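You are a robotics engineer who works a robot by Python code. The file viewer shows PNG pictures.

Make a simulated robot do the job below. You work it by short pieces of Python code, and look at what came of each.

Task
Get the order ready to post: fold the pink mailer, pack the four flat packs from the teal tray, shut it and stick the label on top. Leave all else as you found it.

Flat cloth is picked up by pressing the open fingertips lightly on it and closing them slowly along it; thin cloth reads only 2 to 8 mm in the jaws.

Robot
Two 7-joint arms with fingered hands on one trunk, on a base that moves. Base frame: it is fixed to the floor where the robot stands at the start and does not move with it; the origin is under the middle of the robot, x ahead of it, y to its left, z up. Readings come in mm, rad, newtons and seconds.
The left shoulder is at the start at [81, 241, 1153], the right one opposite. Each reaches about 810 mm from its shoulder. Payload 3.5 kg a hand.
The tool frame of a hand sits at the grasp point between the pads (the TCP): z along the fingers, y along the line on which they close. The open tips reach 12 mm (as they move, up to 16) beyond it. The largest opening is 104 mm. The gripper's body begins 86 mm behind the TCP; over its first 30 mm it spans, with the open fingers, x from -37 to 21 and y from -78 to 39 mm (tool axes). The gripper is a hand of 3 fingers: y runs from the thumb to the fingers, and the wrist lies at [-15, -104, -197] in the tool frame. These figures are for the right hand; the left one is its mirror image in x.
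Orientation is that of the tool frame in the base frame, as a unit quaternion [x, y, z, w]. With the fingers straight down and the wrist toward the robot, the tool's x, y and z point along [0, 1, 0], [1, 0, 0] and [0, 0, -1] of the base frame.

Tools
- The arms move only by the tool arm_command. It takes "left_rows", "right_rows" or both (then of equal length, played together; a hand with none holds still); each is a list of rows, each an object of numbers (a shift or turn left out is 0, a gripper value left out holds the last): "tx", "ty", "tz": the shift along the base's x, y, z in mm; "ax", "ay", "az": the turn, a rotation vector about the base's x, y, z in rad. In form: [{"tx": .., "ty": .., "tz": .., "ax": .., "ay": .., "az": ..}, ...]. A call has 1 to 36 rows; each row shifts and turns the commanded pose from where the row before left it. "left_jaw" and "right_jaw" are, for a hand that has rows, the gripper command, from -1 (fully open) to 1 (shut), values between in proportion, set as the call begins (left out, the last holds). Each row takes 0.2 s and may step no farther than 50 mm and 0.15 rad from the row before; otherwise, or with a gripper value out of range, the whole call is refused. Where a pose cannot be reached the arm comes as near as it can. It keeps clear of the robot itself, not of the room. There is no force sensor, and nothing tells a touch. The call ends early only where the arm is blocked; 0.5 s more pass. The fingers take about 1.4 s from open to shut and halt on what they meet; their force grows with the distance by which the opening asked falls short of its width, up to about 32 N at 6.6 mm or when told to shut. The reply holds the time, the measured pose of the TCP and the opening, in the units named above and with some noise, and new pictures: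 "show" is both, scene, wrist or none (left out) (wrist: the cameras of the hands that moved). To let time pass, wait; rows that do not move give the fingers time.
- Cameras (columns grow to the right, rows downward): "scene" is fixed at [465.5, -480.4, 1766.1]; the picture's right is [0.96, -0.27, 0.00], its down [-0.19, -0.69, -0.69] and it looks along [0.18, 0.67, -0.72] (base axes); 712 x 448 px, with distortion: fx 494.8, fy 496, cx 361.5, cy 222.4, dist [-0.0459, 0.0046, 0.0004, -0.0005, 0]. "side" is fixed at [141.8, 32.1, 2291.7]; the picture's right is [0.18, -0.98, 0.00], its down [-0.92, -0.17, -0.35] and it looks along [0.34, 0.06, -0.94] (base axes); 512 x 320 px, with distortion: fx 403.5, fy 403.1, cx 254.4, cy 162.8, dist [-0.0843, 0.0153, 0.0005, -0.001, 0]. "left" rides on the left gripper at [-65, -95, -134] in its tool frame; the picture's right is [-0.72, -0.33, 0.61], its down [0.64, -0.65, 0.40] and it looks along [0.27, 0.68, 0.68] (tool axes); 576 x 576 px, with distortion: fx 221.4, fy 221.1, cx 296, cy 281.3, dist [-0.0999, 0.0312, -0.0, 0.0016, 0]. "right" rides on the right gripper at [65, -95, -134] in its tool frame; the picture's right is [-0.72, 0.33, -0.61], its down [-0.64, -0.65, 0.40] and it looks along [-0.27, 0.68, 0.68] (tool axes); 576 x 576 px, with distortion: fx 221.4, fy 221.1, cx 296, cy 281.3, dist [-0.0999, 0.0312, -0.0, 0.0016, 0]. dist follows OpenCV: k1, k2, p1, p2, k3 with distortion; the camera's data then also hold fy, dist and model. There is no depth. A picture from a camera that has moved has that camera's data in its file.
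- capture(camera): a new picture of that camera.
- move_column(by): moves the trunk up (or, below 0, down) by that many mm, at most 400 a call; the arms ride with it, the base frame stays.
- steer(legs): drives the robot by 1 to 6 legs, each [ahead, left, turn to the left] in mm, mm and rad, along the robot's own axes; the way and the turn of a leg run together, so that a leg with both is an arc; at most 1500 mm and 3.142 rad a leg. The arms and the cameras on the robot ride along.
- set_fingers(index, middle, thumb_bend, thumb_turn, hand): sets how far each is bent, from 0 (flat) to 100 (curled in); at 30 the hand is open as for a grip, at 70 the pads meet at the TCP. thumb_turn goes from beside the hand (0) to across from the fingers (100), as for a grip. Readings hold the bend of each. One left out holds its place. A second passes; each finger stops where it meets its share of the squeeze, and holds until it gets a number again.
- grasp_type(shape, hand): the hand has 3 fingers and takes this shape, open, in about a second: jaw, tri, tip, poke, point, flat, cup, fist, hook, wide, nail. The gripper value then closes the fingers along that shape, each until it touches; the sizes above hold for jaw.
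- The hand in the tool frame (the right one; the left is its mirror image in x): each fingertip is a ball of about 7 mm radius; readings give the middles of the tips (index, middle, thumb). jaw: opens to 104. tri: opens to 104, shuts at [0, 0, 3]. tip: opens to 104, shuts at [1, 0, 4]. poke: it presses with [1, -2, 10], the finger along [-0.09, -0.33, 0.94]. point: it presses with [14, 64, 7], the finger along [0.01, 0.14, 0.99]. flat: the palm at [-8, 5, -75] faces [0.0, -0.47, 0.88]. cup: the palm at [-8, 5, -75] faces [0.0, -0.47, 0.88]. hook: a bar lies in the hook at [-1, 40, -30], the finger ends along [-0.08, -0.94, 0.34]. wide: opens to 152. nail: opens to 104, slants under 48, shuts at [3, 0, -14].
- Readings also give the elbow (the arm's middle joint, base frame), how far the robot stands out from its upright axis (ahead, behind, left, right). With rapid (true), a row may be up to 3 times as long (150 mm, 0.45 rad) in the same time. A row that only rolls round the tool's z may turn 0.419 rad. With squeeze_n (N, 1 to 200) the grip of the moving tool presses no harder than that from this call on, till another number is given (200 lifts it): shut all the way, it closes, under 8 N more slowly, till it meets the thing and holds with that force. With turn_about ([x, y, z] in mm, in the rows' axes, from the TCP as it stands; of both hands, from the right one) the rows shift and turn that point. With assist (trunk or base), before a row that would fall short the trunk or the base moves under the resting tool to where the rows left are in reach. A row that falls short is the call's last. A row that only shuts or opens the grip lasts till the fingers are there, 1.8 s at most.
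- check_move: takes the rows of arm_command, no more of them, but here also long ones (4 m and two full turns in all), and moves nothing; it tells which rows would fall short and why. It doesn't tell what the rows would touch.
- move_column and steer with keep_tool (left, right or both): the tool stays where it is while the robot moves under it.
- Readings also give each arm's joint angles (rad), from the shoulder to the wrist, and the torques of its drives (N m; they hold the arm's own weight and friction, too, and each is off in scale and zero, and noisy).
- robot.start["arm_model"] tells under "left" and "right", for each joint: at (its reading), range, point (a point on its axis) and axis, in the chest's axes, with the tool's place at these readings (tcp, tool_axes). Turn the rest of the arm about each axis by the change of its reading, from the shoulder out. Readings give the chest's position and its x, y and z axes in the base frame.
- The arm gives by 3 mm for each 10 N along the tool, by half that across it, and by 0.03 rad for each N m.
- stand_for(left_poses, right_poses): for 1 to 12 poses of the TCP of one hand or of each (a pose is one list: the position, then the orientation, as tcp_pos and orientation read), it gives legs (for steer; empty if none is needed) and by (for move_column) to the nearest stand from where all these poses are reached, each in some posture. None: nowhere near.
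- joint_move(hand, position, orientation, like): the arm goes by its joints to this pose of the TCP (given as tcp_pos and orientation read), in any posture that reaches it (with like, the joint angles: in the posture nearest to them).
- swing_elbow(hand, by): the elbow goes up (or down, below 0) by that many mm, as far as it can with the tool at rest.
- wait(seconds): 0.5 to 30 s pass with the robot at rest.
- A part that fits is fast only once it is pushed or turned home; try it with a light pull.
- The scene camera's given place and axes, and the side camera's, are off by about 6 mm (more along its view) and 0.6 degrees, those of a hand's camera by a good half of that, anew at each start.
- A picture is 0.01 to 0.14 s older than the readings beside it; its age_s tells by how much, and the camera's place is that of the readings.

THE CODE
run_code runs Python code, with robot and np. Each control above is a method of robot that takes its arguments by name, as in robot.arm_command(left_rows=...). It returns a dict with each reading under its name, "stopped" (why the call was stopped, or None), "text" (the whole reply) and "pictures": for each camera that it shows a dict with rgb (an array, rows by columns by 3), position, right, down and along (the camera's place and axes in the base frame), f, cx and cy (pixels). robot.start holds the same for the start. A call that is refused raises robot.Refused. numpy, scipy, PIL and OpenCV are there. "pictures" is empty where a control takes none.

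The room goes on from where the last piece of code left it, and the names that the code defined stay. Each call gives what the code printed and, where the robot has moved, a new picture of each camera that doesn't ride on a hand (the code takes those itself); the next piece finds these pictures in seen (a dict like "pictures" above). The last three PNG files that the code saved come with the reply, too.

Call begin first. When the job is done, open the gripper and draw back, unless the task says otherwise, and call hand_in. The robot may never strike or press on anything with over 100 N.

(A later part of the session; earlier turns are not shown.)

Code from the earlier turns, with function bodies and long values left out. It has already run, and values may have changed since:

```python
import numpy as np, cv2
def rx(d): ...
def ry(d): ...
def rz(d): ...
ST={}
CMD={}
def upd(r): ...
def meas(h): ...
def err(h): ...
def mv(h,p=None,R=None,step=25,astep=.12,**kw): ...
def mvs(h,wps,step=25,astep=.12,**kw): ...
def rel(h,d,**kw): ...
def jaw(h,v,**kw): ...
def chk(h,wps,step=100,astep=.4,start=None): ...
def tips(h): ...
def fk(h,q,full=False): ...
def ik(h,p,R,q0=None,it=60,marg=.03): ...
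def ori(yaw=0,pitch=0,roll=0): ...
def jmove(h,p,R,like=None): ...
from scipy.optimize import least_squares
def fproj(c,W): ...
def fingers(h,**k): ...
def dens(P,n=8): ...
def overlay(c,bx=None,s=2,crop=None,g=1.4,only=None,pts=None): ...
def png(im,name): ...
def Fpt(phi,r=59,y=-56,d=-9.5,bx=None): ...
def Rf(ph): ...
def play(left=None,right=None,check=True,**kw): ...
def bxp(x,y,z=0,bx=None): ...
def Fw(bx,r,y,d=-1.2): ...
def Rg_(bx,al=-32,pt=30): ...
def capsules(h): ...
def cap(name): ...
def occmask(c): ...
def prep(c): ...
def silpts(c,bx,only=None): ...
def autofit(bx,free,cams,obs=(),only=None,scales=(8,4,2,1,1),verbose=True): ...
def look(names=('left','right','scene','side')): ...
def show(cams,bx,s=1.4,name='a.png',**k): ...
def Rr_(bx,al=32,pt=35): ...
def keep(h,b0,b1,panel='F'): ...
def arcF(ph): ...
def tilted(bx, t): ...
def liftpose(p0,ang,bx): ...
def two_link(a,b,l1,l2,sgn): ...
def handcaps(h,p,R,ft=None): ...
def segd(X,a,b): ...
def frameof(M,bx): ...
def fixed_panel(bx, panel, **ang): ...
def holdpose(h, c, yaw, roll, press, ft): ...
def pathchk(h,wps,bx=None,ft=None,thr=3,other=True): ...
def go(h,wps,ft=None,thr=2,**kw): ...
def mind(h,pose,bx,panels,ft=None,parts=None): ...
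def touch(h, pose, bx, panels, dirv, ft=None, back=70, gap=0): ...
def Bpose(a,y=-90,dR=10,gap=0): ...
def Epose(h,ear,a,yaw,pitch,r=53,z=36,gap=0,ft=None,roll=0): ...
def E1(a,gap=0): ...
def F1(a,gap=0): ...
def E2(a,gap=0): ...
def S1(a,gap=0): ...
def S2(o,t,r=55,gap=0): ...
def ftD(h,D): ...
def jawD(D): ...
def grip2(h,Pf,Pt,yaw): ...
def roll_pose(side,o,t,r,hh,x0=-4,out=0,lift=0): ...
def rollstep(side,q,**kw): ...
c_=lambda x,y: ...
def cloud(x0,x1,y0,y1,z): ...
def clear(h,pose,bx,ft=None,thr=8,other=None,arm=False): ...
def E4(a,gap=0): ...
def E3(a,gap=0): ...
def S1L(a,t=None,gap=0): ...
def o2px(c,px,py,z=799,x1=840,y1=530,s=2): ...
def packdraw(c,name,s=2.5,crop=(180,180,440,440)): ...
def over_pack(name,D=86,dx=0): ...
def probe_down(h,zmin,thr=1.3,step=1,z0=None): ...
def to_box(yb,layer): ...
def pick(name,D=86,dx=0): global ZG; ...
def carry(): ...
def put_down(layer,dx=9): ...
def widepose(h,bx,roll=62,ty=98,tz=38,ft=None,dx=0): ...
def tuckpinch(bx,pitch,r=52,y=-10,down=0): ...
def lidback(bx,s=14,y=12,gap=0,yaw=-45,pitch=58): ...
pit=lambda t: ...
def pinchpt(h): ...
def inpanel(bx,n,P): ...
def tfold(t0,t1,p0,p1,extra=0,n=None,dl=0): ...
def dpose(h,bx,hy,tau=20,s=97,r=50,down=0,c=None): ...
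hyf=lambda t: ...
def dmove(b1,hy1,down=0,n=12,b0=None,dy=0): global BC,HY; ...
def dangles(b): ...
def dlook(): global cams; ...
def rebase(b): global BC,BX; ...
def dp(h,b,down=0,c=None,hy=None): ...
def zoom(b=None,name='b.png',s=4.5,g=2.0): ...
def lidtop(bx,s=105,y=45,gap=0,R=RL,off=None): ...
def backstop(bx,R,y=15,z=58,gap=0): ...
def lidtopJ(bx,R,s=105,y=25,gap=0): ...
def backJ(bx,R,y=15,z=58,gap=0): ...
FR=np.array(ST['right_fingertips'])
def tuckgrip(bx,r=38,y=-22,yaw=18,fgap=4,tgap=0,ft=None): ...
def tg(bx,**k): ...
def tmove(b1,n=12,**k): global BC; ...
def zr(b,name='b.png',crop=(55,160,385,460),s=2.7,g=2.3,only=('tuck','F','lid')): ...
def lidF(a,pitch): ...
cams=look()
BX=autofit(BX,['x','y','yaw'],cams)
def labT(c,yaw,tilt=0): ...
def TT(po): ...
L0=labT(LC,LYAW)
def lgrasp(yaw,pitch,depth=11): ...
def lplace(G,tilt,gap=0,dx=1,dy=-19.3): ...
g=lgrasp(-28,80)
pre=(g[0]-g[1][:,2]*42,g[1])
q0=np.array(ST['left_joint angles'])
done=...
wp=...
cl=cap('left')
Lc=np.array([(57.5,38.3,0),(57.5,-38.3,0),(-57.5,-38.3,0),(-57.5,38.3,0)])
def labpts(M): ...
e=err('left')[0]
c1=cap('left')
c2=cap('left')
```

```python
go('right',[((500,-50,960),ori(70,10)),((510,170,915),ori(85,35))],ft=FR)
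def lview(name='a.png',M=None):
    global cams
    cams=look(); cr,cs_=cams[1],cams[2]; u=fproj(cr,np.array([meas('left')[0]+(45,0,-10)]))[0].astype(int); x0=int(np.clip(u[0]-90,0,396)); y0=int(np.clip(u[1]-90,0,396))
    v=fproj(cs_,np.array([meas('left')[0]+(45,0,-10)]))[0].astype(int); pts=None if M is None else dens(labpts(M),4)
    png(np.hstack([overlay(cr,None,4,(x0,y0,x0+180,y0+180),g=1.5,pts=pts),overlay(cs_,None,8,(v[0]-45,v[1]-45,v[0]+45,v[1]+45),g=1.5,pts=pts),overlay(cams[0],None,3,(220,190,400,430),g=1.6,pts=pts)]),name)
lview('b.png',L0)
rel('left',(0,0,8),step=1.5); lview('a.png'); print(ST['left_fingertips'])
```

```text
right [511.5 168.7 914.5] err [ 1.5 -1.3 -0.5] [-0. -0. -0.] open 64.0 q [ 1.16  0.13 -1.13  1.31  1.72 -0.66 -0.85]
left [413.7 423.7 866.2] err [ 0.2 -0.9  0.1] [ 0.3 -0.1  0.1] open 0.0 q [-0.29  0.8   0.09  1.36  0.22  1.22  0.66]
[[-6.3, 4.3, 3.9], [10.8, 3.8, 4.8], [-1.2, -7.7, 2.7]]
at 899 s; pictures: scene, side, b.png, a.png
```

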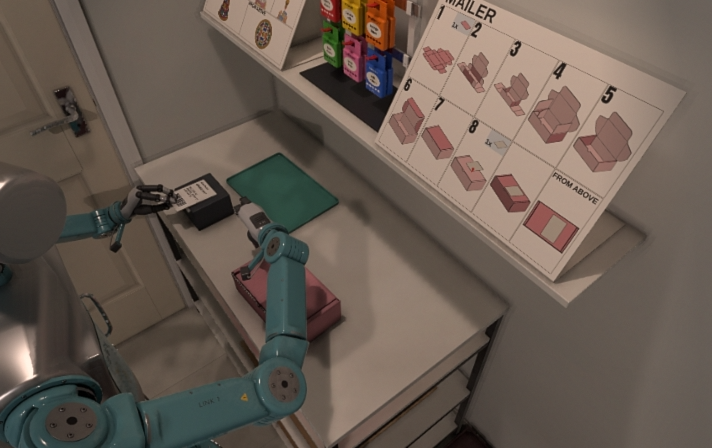

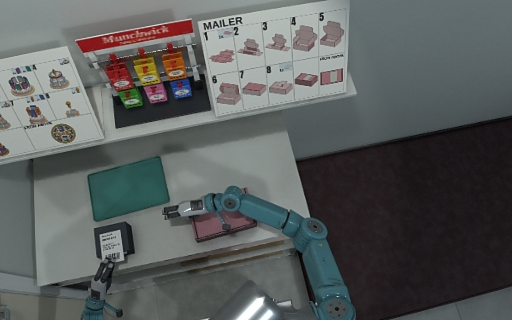

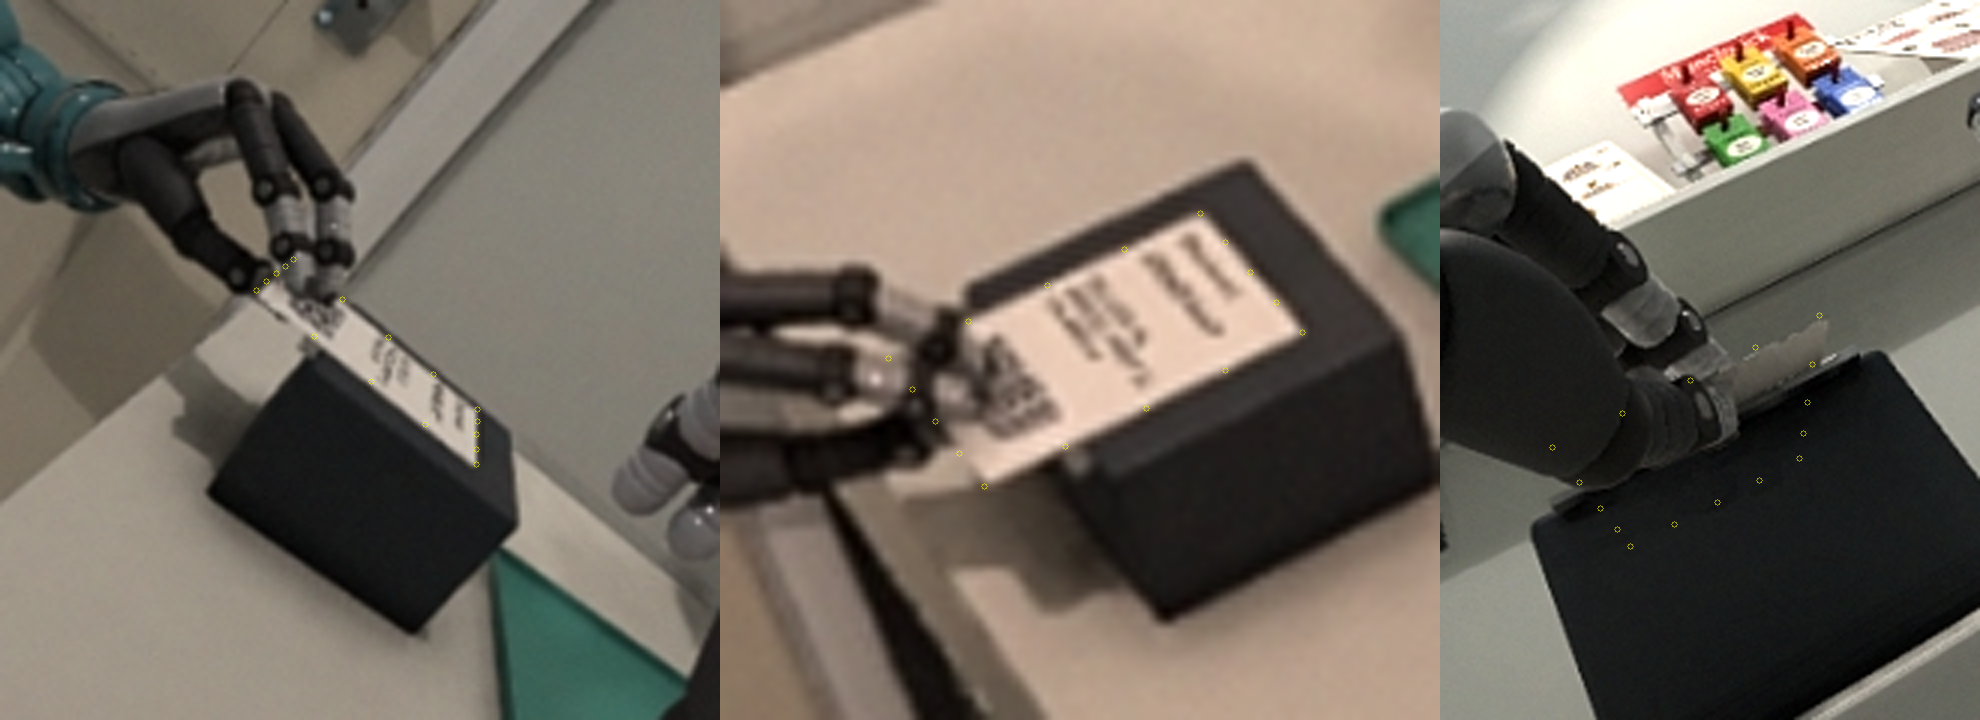

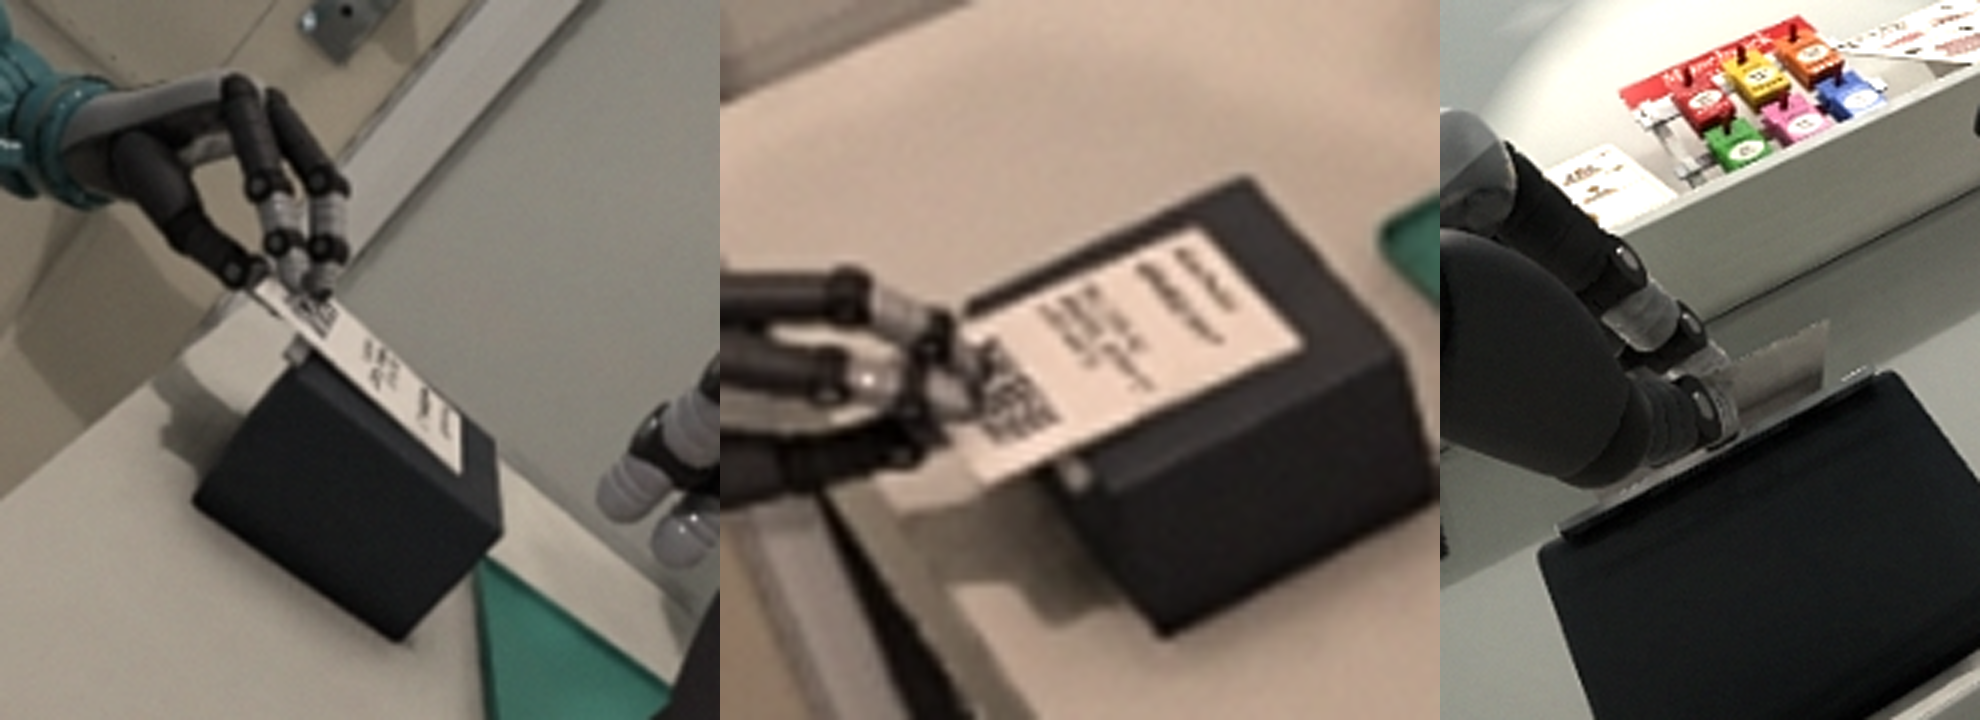

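```python
rel('left',(0,0,17),step=2.5); lview('b.png')
rel('left',(0,0,25),step=4); upd(robot.wait(seconds=1)); lview('a.png'); print(ST['left_fingertips'])
```

```text
left [414.6 424.4 882.6] err [ 1.  -0.1 -0.5] [ 0.1 -0.2  0.1] open 0.0 q [-0.34  0.82  0.13  1.44  0.24  1.18  0.66]
left [413.1 425.1 907.8] err [-0.4  0.5 -0.3] [0.2 0.  0.1] open 0.0 q [-0.41  0.85  0.2   1.54  0.27  1.12  0.67]
[[-6.3, 4.3, 3.9], [10.9, 3.3, 4.2], [-1.2, -7.7, 2.7]]
at 903 s; pictures: scene, side, b.png, a.png
```

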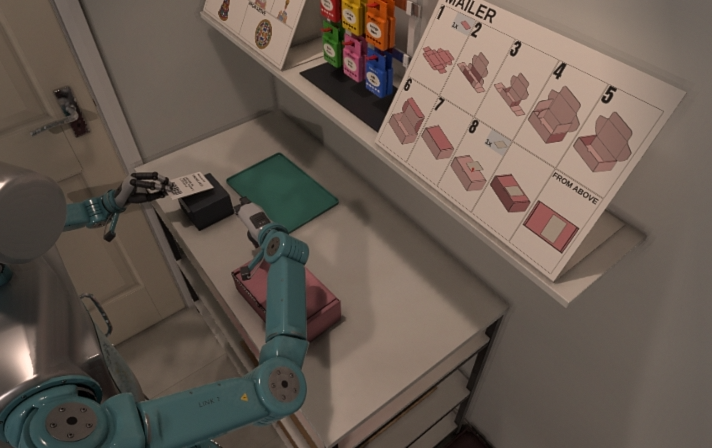

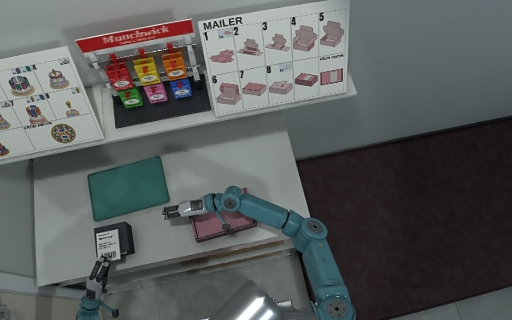

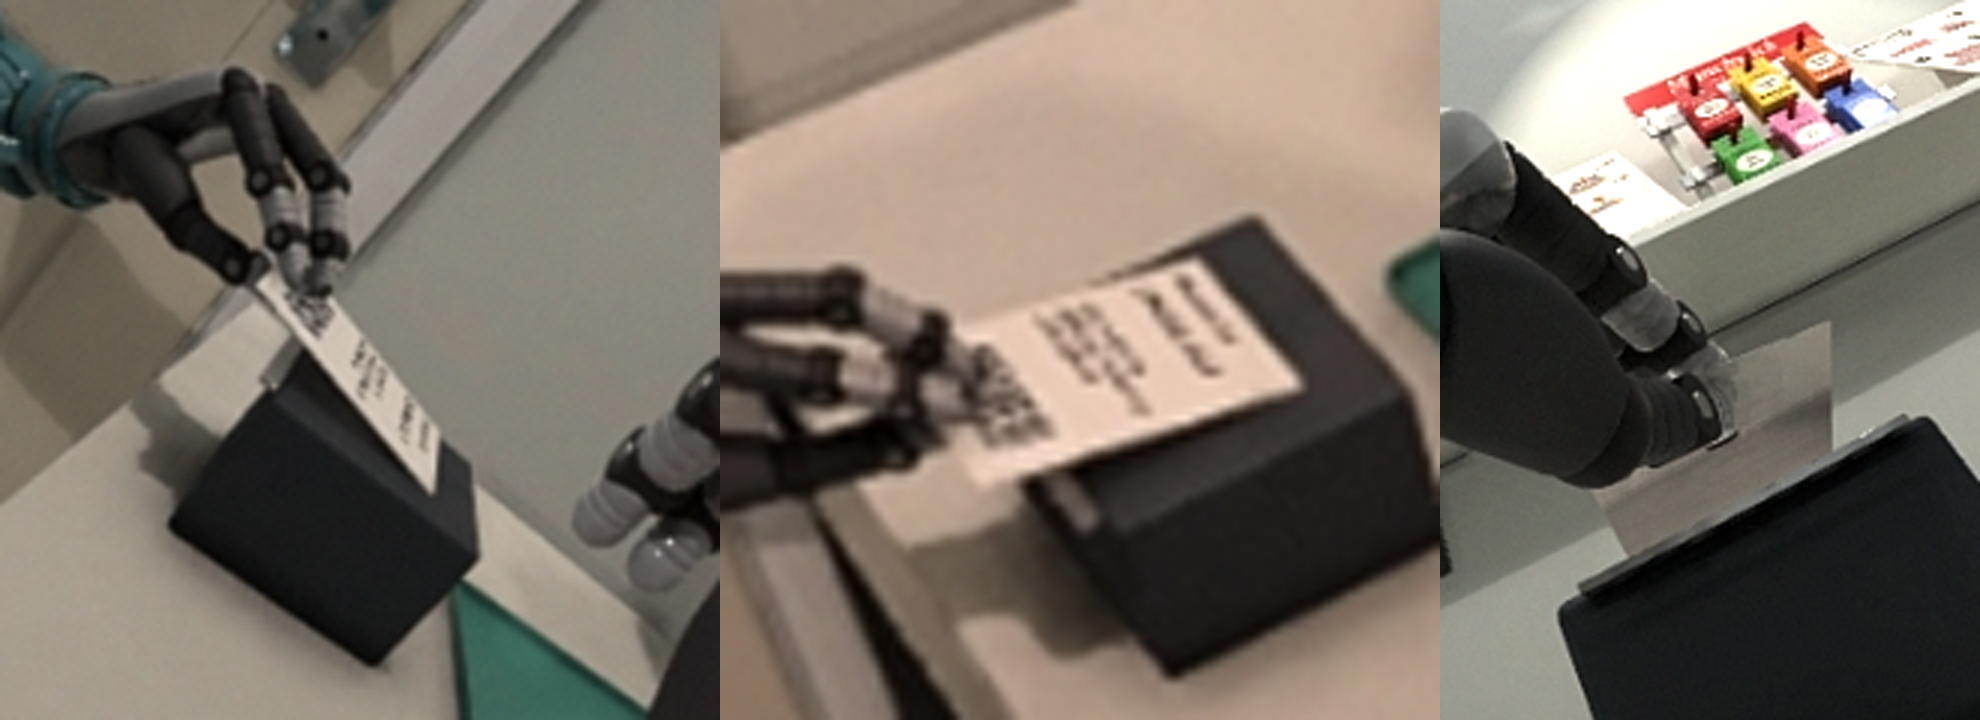

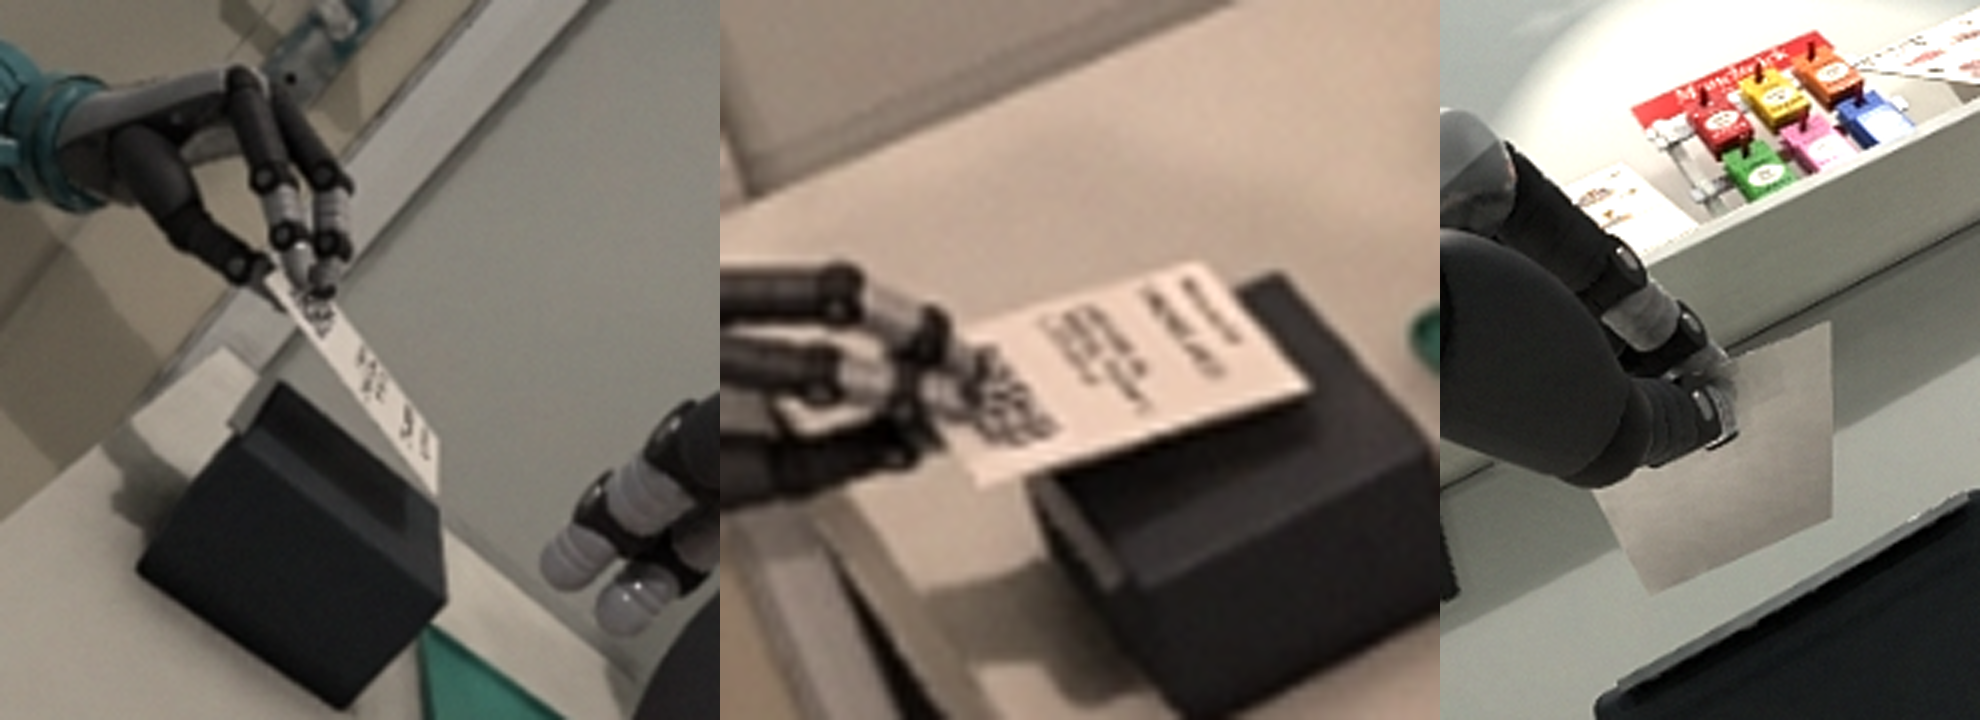

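```python
cl,cr,cs_=cams[0],cams[1],cams[2]
u=fproj(cr,np.array([meas('left')[0]+(45,0,-10)]))[0].astype(int); x0=int(np.clip(u[0]-90,0,396)); y0=int(np.clip(u[1]-90,0,396))
v=fproj(cs_,np.array([meas('left')[0]+(45,0,-10)]))[0].astype(int)
cv=lambda p,o,s:(np.array(p,float)+.5)/s-.5+o
obs=[(cl,cv((390,322),(220,190),3),2),(cl,cv((392,517),(220,190),3),1),(cl,cv((208,594),(220,190),3),0),
     (cs_,cv((483,260),v-45,8),0),(cs_,cv((593,390),v-45,8),1),(cs_,cv((258,487),v-45,8),2),
     (cr,cv((265,281),(x0,y0),4),2),(cr,cv((439,499),(x0,y0),4),1),(cr,cv((437,438),(x0,y0),4),0)]
def lM(x): M=np.eye(4); M[:3,:3]=rz(x[3])@ry(x[4])@rx(x[5]); M[:3,3]=x[:3]; return M
def lfit(obs,x0,pin=True):
    def f(x):
        M=lM(x); Pn=labpts(M); r=[fproj(c,Pn[i][None])[0]-uv for c,uv,i in obs]
        return np.concatenate(r)
    o=least_squares(f,x0); print(o.x.round(1),o.fun.reshape(-1,2).round(1).tolist()); return lM(o.x)
LM=lfit(obs,[462,423,895,1.5,13,0]); print(labpts(LM), np.linalg.inv(LM)@np.r_[pinchpt('left'),1])
G=np.linalg.inv(LM)@TT(meas('left'))
for tilt in(10,13,16):
    po=lplace(G,tilt); q2,e=ik('left',*po); print(tilt,po[0],round(e,3),q2.round(1),clear('left',po,BX,thr=10))
```

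```text
[460.4 424.4 895.5   3.3  12.    5. ] [[0.1, -0.3], [0.1, 0.0], [-0.3, 0.5], [-0.4, -0.0], [-0.5, 0.1], [-0.2, 0.8], [-0.2, -0.3], [0.3, 0.3], [1.3, 0.7]]
[[515.1 465.7 886.7]
 [518.  389.4 880.3]
 [405.8 383.1 904.3]
 [402.8 459.3 910.7]] [-45.7   1.9   2.    1. ]
10 [465.5  -1.1 876.3] 0.0 [-0.  -0.  -0.5  1.6 -0.   0.7 -0. ] th1/F:-5 th1/lid:-4 th1/tuck:-3 thT/lid:5
13 [466.6  -1.  881.7] 0.0 [-0.1 -0.  -0.5  1.7 -0.   0.6 -0. ] th1/F:-0 th1/lid:2 th1/tuck:3
16 [468.1  -0.9 887.1] 0.001 [-0.1 -0.  -0.5  1.8 -0.   0.5 -0. ] th1/F:6 th1/lid:9 th1/tuck:10
at 903 s; pictures: none, as the robot has not moved
```

```python
go('right',[((505,-40,950),ori(80,25)),((520,-165,895),ori(88,35))],ft=FR)
hov=lplace(G,20,gap=15)
wp=[((440,400,945),CMD['left'][1]),((470,200,955),hov[1]),(hov[0]+(0,0,35),hov[1]),hov]
chk('left',wp)
go('left',wp,step=14,astep=.06); upd(robot.wait(seconds=.8))
LM=TT(meas('left'))@np.linalg.inv(G)
cams=look(); BX=autofit(BX,['x','y','yaw'],cams)
def lview(name='a.png',M=None,S=(4.5,7,3.2)):
    global VO
    ctr=np.array([bxp(0,-19,85)]); out=[]; VO=[]
    for c,s in zip((cams[1],cams[2],cams[0]),S):
        w=int(330/s); hh=int(360/s); u=fproj(c,ctr)[0].astype(int); Hh,Ww=c['rgb'].shape[:2]; x0=int(np.clip(u[0]-w,0,Ww-2*w)); y0=int(np.clip(u[1]-hh,0,Hh-2*hh))
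        im=overlay(c,None,s,(x0,y0,x0+2*w,y0+2*hh),g=1.35,pts=None if M is None else labpts(M)); cnv=np.zeros((720,660,3),np.uint8); cnv[:im.shape[0],:im.shape[1]]=im[:720,:660]; out.append(cnv); VO.append((c,(x0,y0),s))
    png(np.hstack(out),name)
lview('a.png',LM); print([inpanel(BX,'base',p).round(1) for p in labpts(LM)])
```

```text
right [ 520.2 -164.9  894.4] err [ 0.2  0.1 -0.6] [ 0.1 -0.2 -0.2] open 64.2 q [ 0.96  0.79 -0.81  1.36  2.25 -1.2  -1.42]
left every row is in reach
left fingertips at the last pose, as now bent (base frame): [[440.0, 169.0, 912.0], [440.0, 186.0, 909.0], [437.0, 173.0, 901.0]]
left [467.8  -0.  909.7] err [-2.3  0.8  0.6] [-0.   0.1 -0.2] open 0.0 q [ 0.1   0.26 -0.77  1.92  1.07  0.5  -0.89]
x=510.9(0.2) y=16.9(0.3) yaw=3.8(0.2) | n 1418 inl 0.79
[array([54.8, 21.6, 87.8]), array([ 55.4, -55. ,  87.7]), array([-52.7, -55.9, 126.9]), array([-53.3,  20.7, 127. ])]
at 917 s; pictures: scene, side, a.png
```

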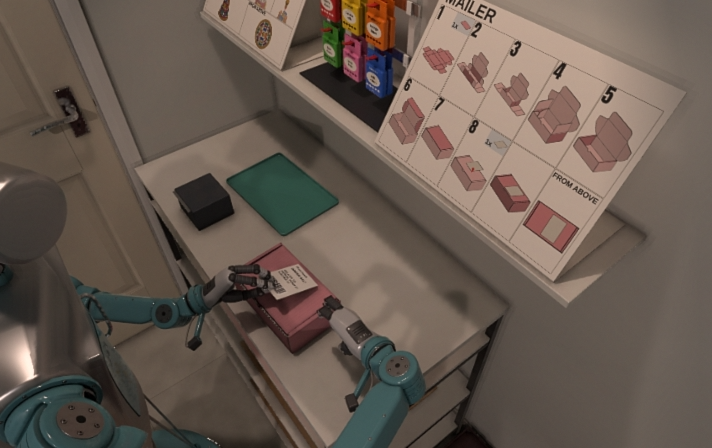

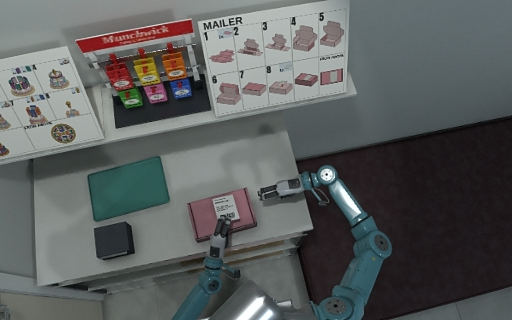

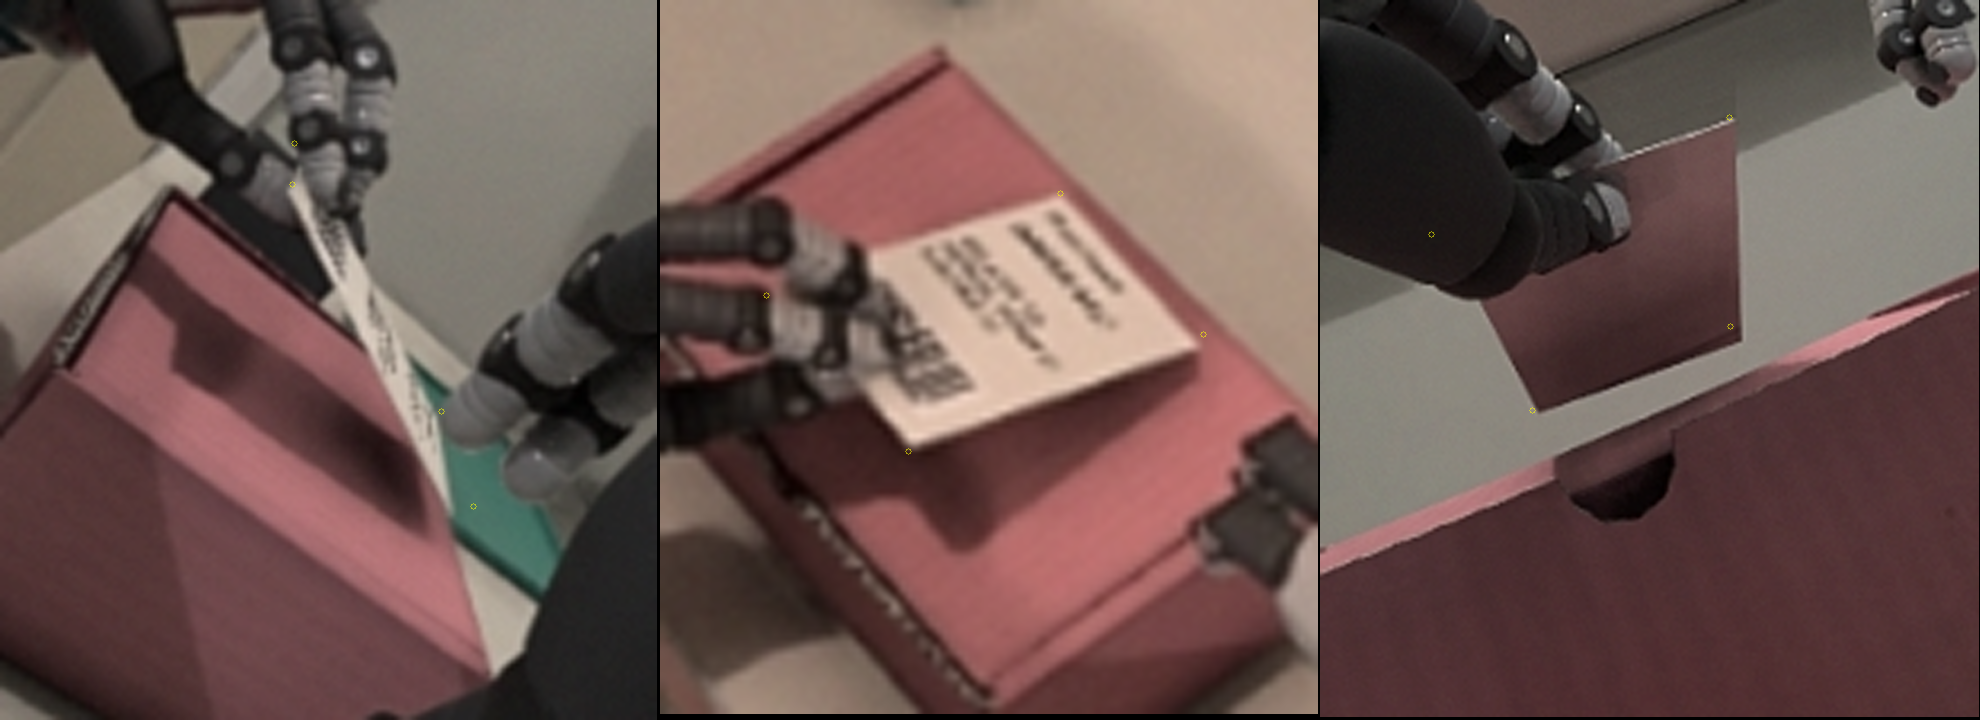

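```python
def ob(k,px,i): c,o,s=VO[k]; return (c,cv((px[0]-660*k,px[1]),o,s),i)
obs=[ob(0,(452,515),1),ob(1,(1062,195),0),ob(1,(1198,349),1),ob(1,(913,447),2),ob(2,(1734,122),2),ob(2,(1741,340),1),ob(2,(1539,412),0)]
LM=lfit(obs,[510,0,890,4,20,0]); print([inpanel(BX,'base',p).round(1) for p in labpts(LM)], np.linalg.inv(LM)@np.r_[pinchpt('left'),1])
png(np.hstack([overlay(cams[2],BX,6,(220,230,355,365),g=1.5,only=('lid','oL','oR','F')),overlay(cams[1],BX,3,(60,130,330,400),g=1.5,only=('lid','oL','oR','F'))]),'b.png')
```

```text
[513.1  -0.8 889.8   3.9  22.5   4.2] [[0.8, 0.5], [0.3, 0.2], [0.5, 0.3], [-0.6, 1.2], [-0.3, -0.3], [0.3, 0.3], [-0.8, 0.1]]
[array([55.1, 20.5, 86.7]), array([ 53.2, -55.9,  81.6]), array([-53.1, -56.2, 125.5]), array([-51.1,  20.2, 130.7])] [-46.2   2.5   0.9   1. ]
at 917 s; pictures: b.png
```

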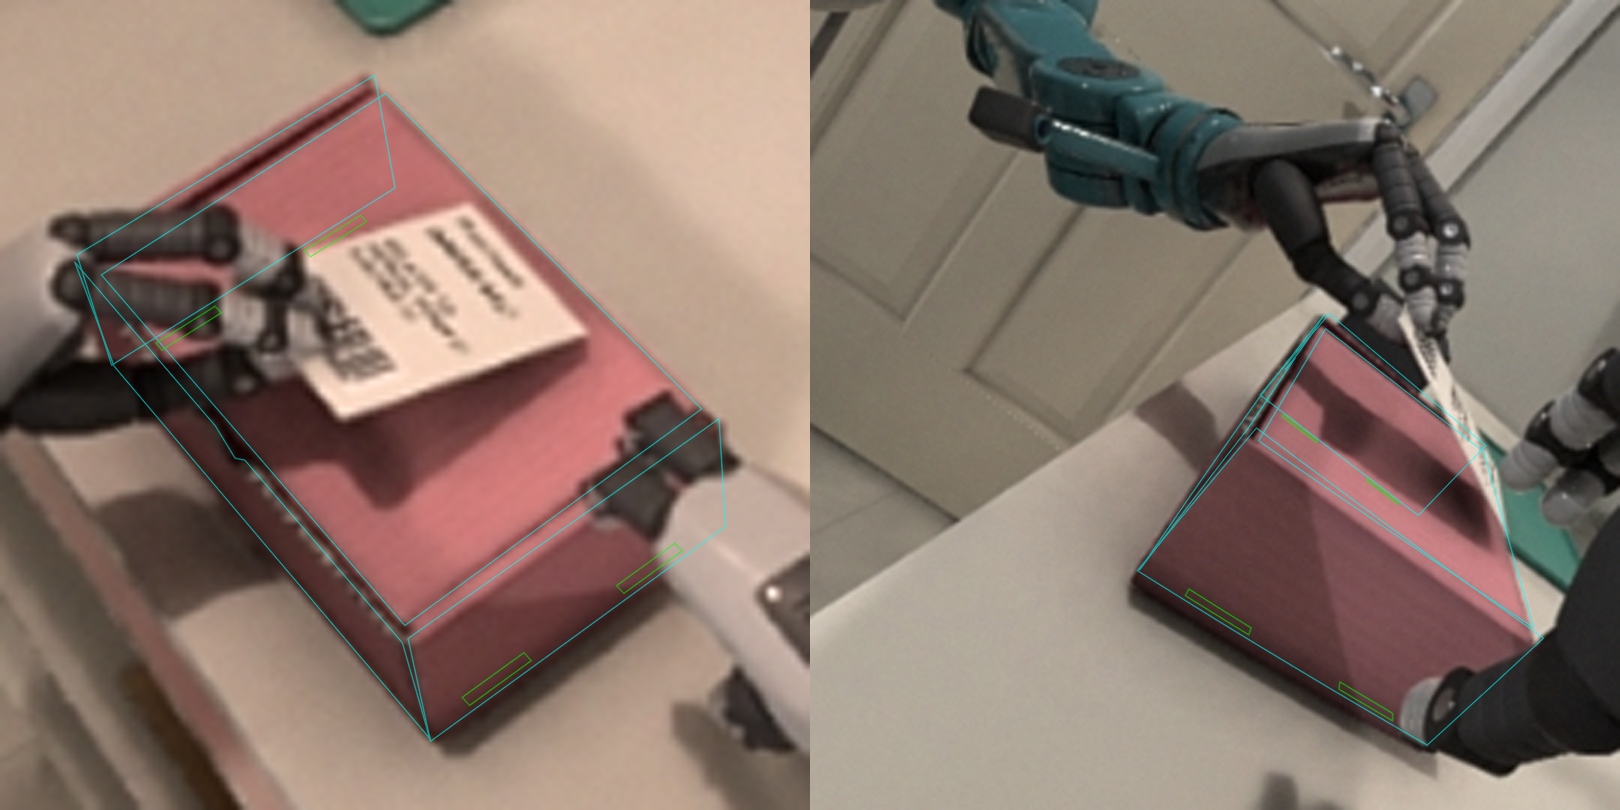

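```python
pp=inpanel(BX,'base',pinchpt('left')); fr=inpanel(BX,'base',labpts(LM)[1]); print(pp,fr)
p,R=CMD['left']; Rb=rz(BX['yaw'])
p1=pp+np.array([58.5,-57.6,72.6])-fr; p2=np.array([-42.5,p1[1],96.5]); pm=(p1+p2)/2+(-.5,0,0)
W=[(p+Rb@(q-pp),R) for q in(p1+(0,0,5),p1,pm,p2)]
print(clear('left',(W[-1][0]+err('left')[0],R),BX,thr=12))
mvs('left',W[:2],step=2); 
mvs('left',W[2:],step=2); upd(robot.wait(seconds=.6))
cams=look(); TGT=np.eye(4); TGT[:3,:3]=rz(BX['yaw'])@ry(13); TGT[:3,3]=bxp(58.5,-19.3,72.6)-TGT[:3,:3]@[57.5,0,0]
lview('a.png',TGT); print(inpanel(BX,'base',pinchpt('left')))
```

```text
[-41.3 -15.5 124.8] [ 53.2 -55.9  81.6]
th1/F:2 th1/lid:4 th1/tuck:6 thT/lid:11
left [474.9  -1.6 900.2] err [-0.5  0.5  0.1] [-0.   0.  -0.1] open 0.0 q [ 0.13  0.27 -0.79  1.87  1.05  0.52 -0.85]
left [466.9  -2.3 880.8] err [-1.9  0.3  0. ] [-0.1  0.1 -0.1] open 0.0 q [ 0.13  0.29 -0.83  1.81  1.    0.6  -0.78]
[-42.4 -17.9  96.2]
at 922 s; pictures: scene, side, a.png
```

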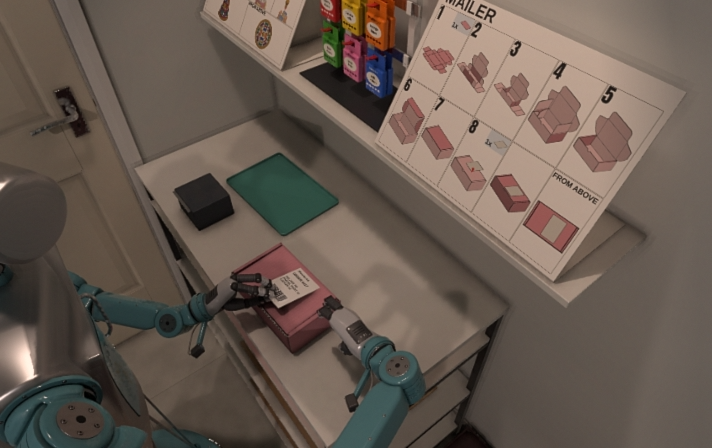

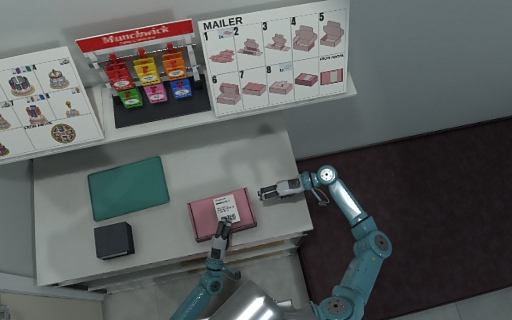

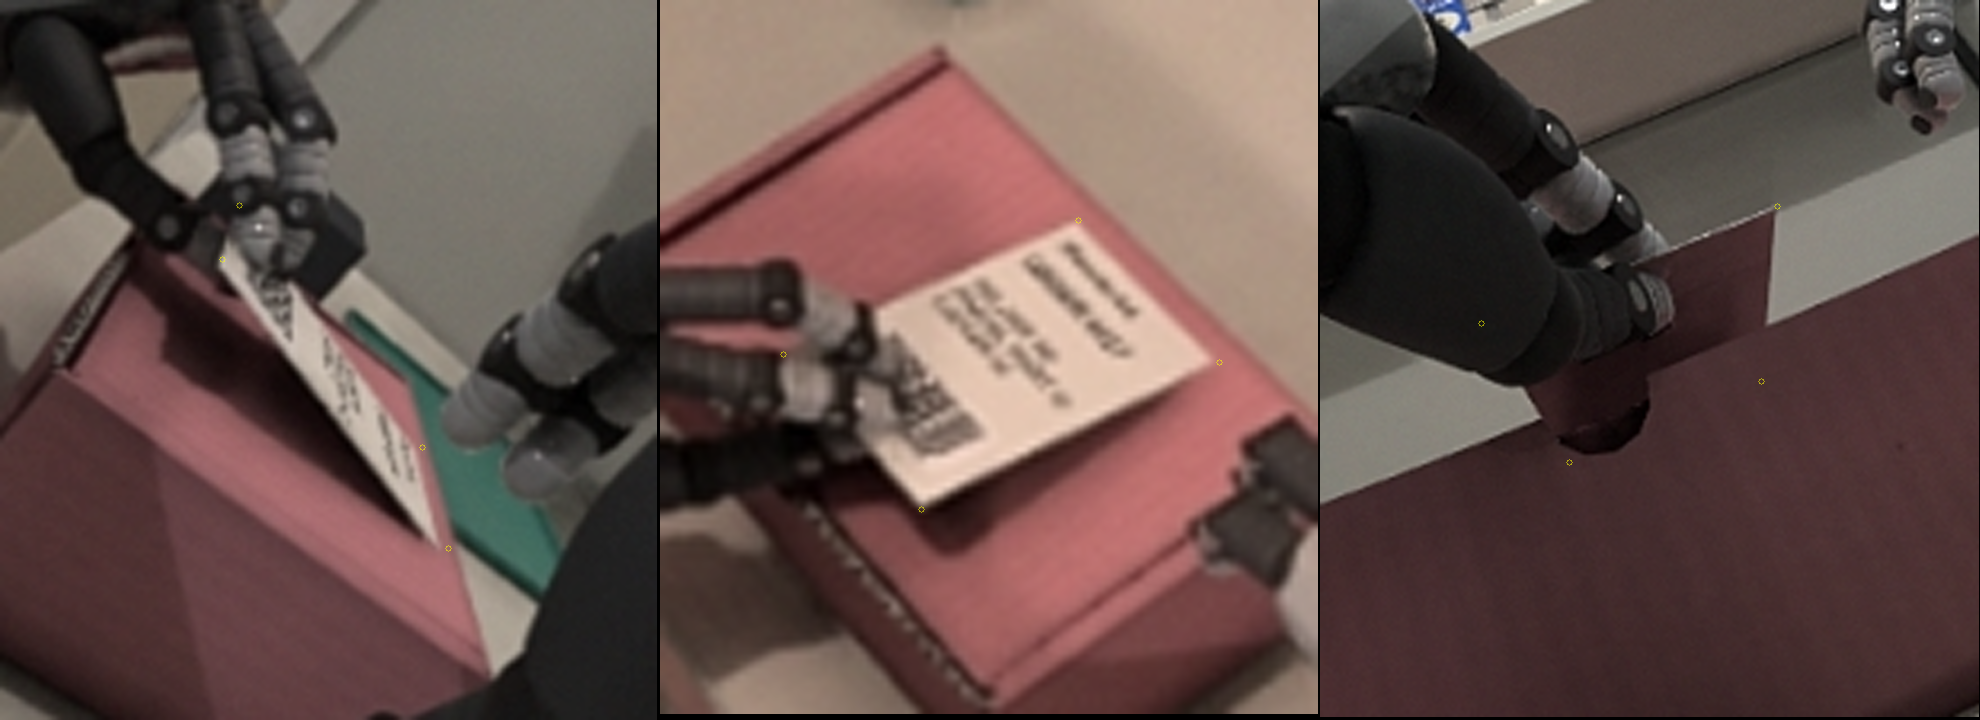

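```python
print(ST['left_bend'])
fingers('left',index=56,middle=56); print(ST['left_fingertips'],ST['left_bend'])
cams=look(); lview('b.png',TGT)
rel('left',Rb@np.array([-4,0,0]),step=1.5); upd(robot.wait(seconds=.5))
cams=look(); lview('a.png',TGT); print(inpanel(BX,'base',tips('left')[2]))
```

```text
[70.0, 71.0, 70.0, 100.0]
[[-5.1, 12.6, 6.9], [11.7, 13.8, 3.9], [-0.5, -7.0, 3.1]] [61.0, 65.0, 71.0, 100.0]
left [464.9  -3.  880.9] err [ 0.  -0.2  0.1] [-0.   0.2 -0.2] open 14.1 q [ 0.12  0.29 -0.83  1.82  1.    0.6  -0.79]
[-46.7 -18.7  89.9]
at 925 s; pictures: scene, side, b.png, a.png
```

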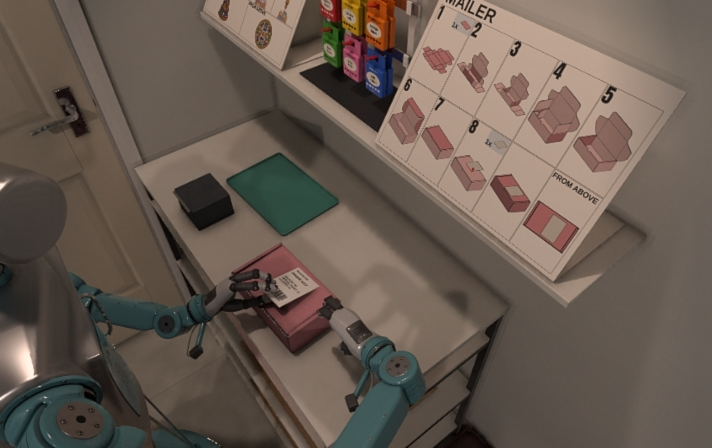

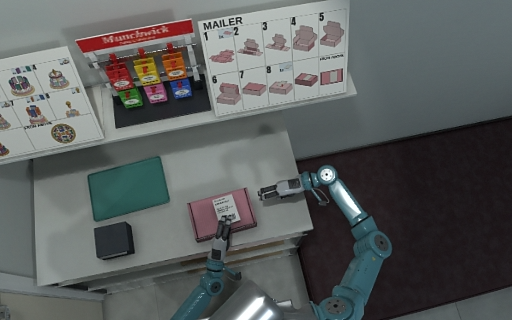

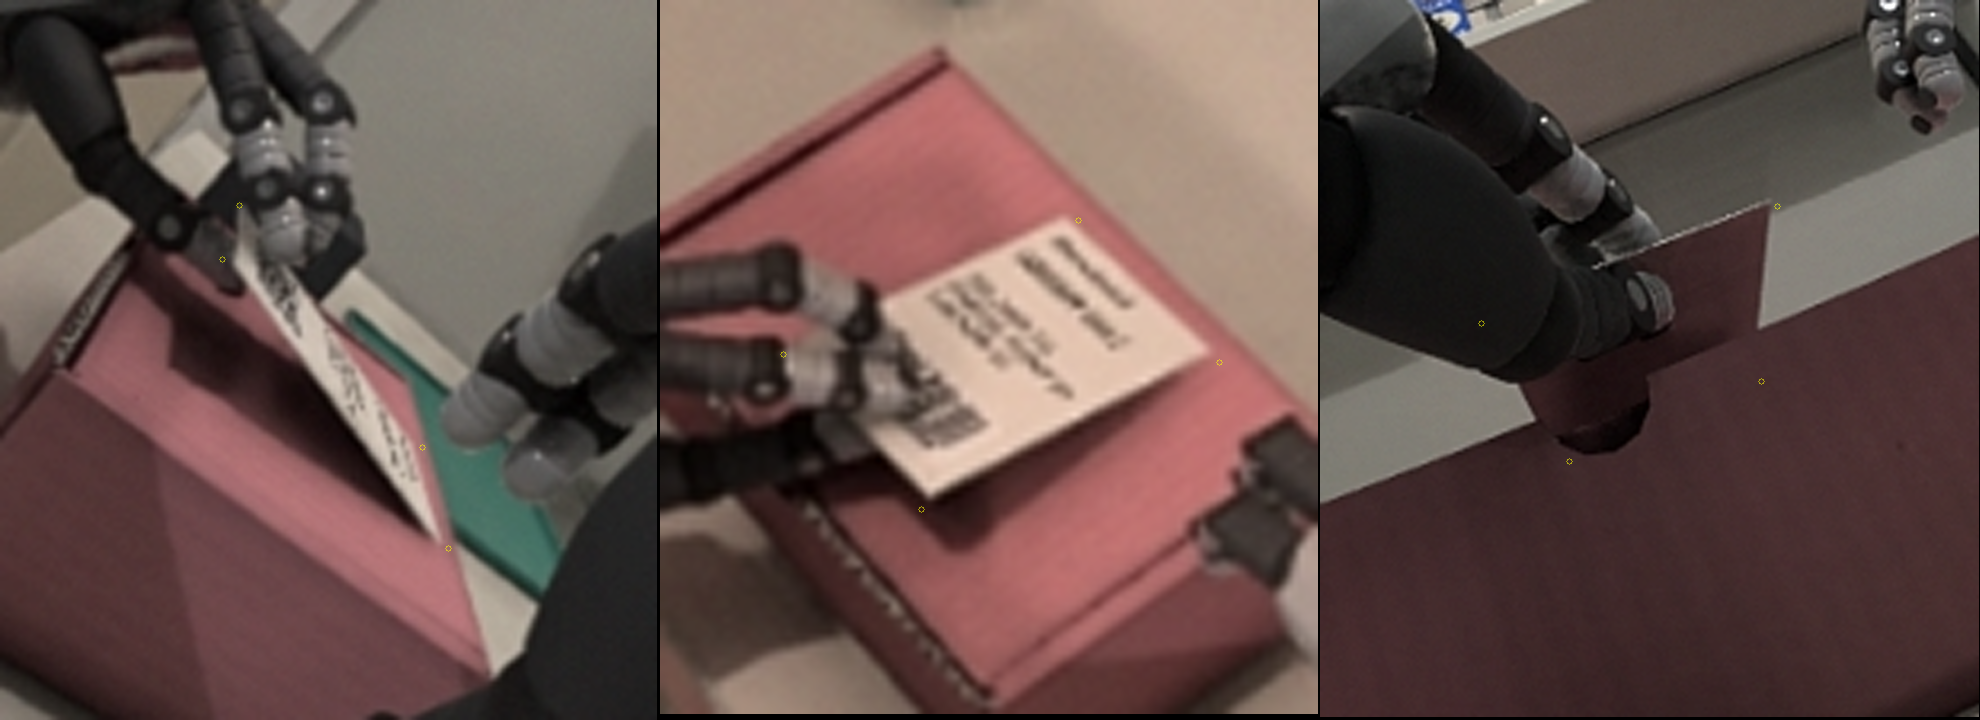

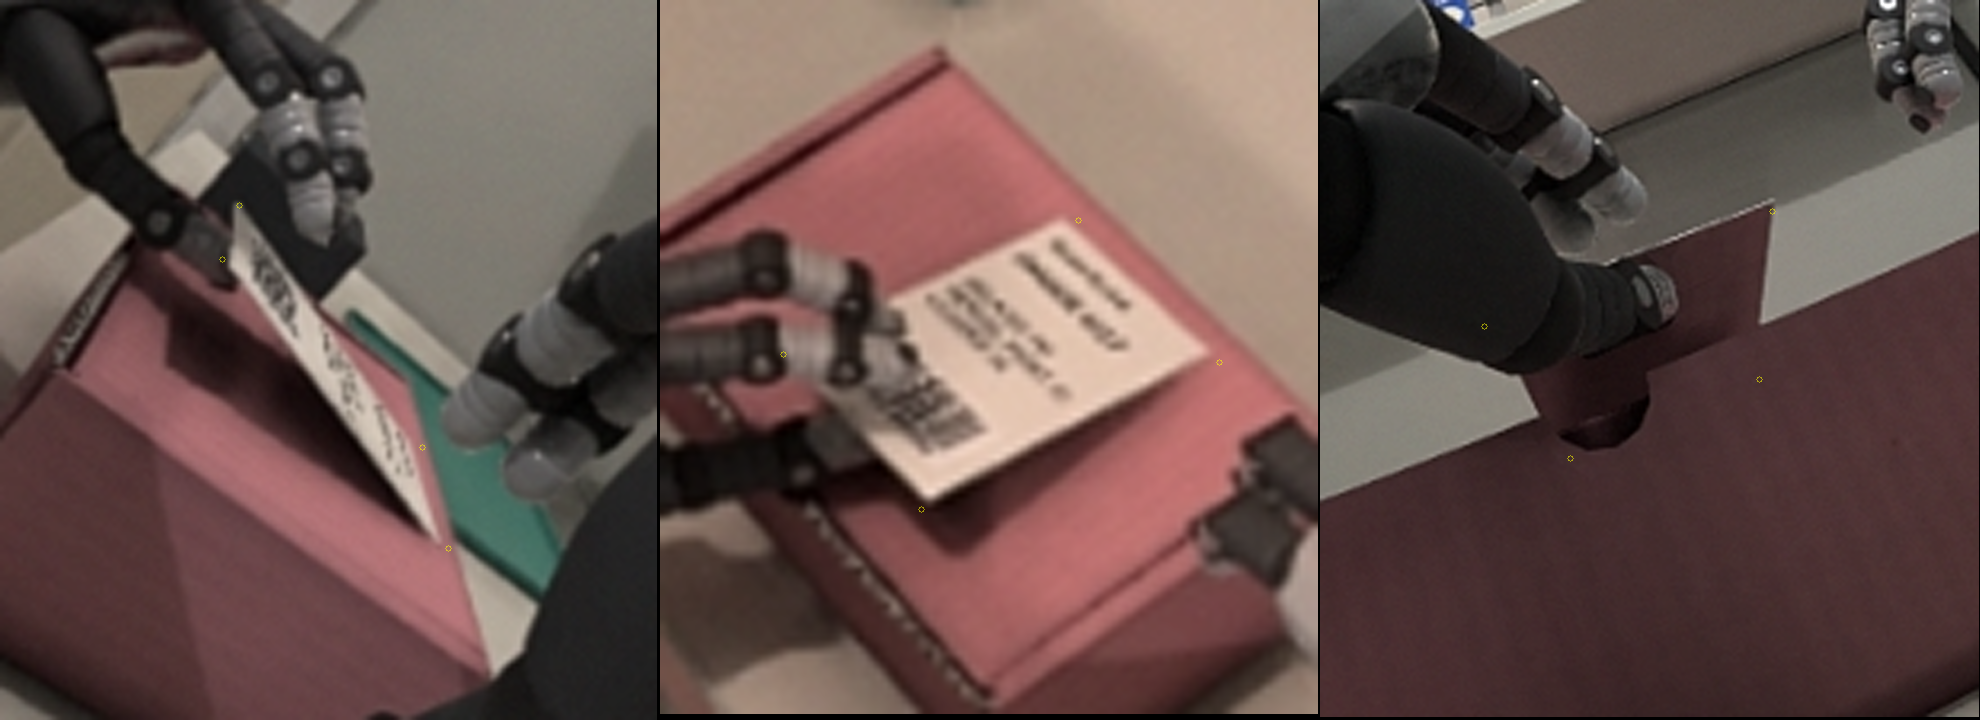

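```python
rel('left',Rb@np.array([-6,0,0]),step=1.5); upd(robot.wait(seconds=.5))
cams=look(); lview('a.png',TGT); print(inpanel(BX,'base',tips('left')[2]))
```

```text
left [457.7  -2.8 880. ] err [-1.2  0.4 -0.8] [-0.1  0.1 -0.1] open 26.4 q [ 0.11  0.29 -0.84  1.83  0.99  0.61 -0.79]
[-54.  -18.2  88.7]
at 926 s; pictures: scene, side, a.png
```

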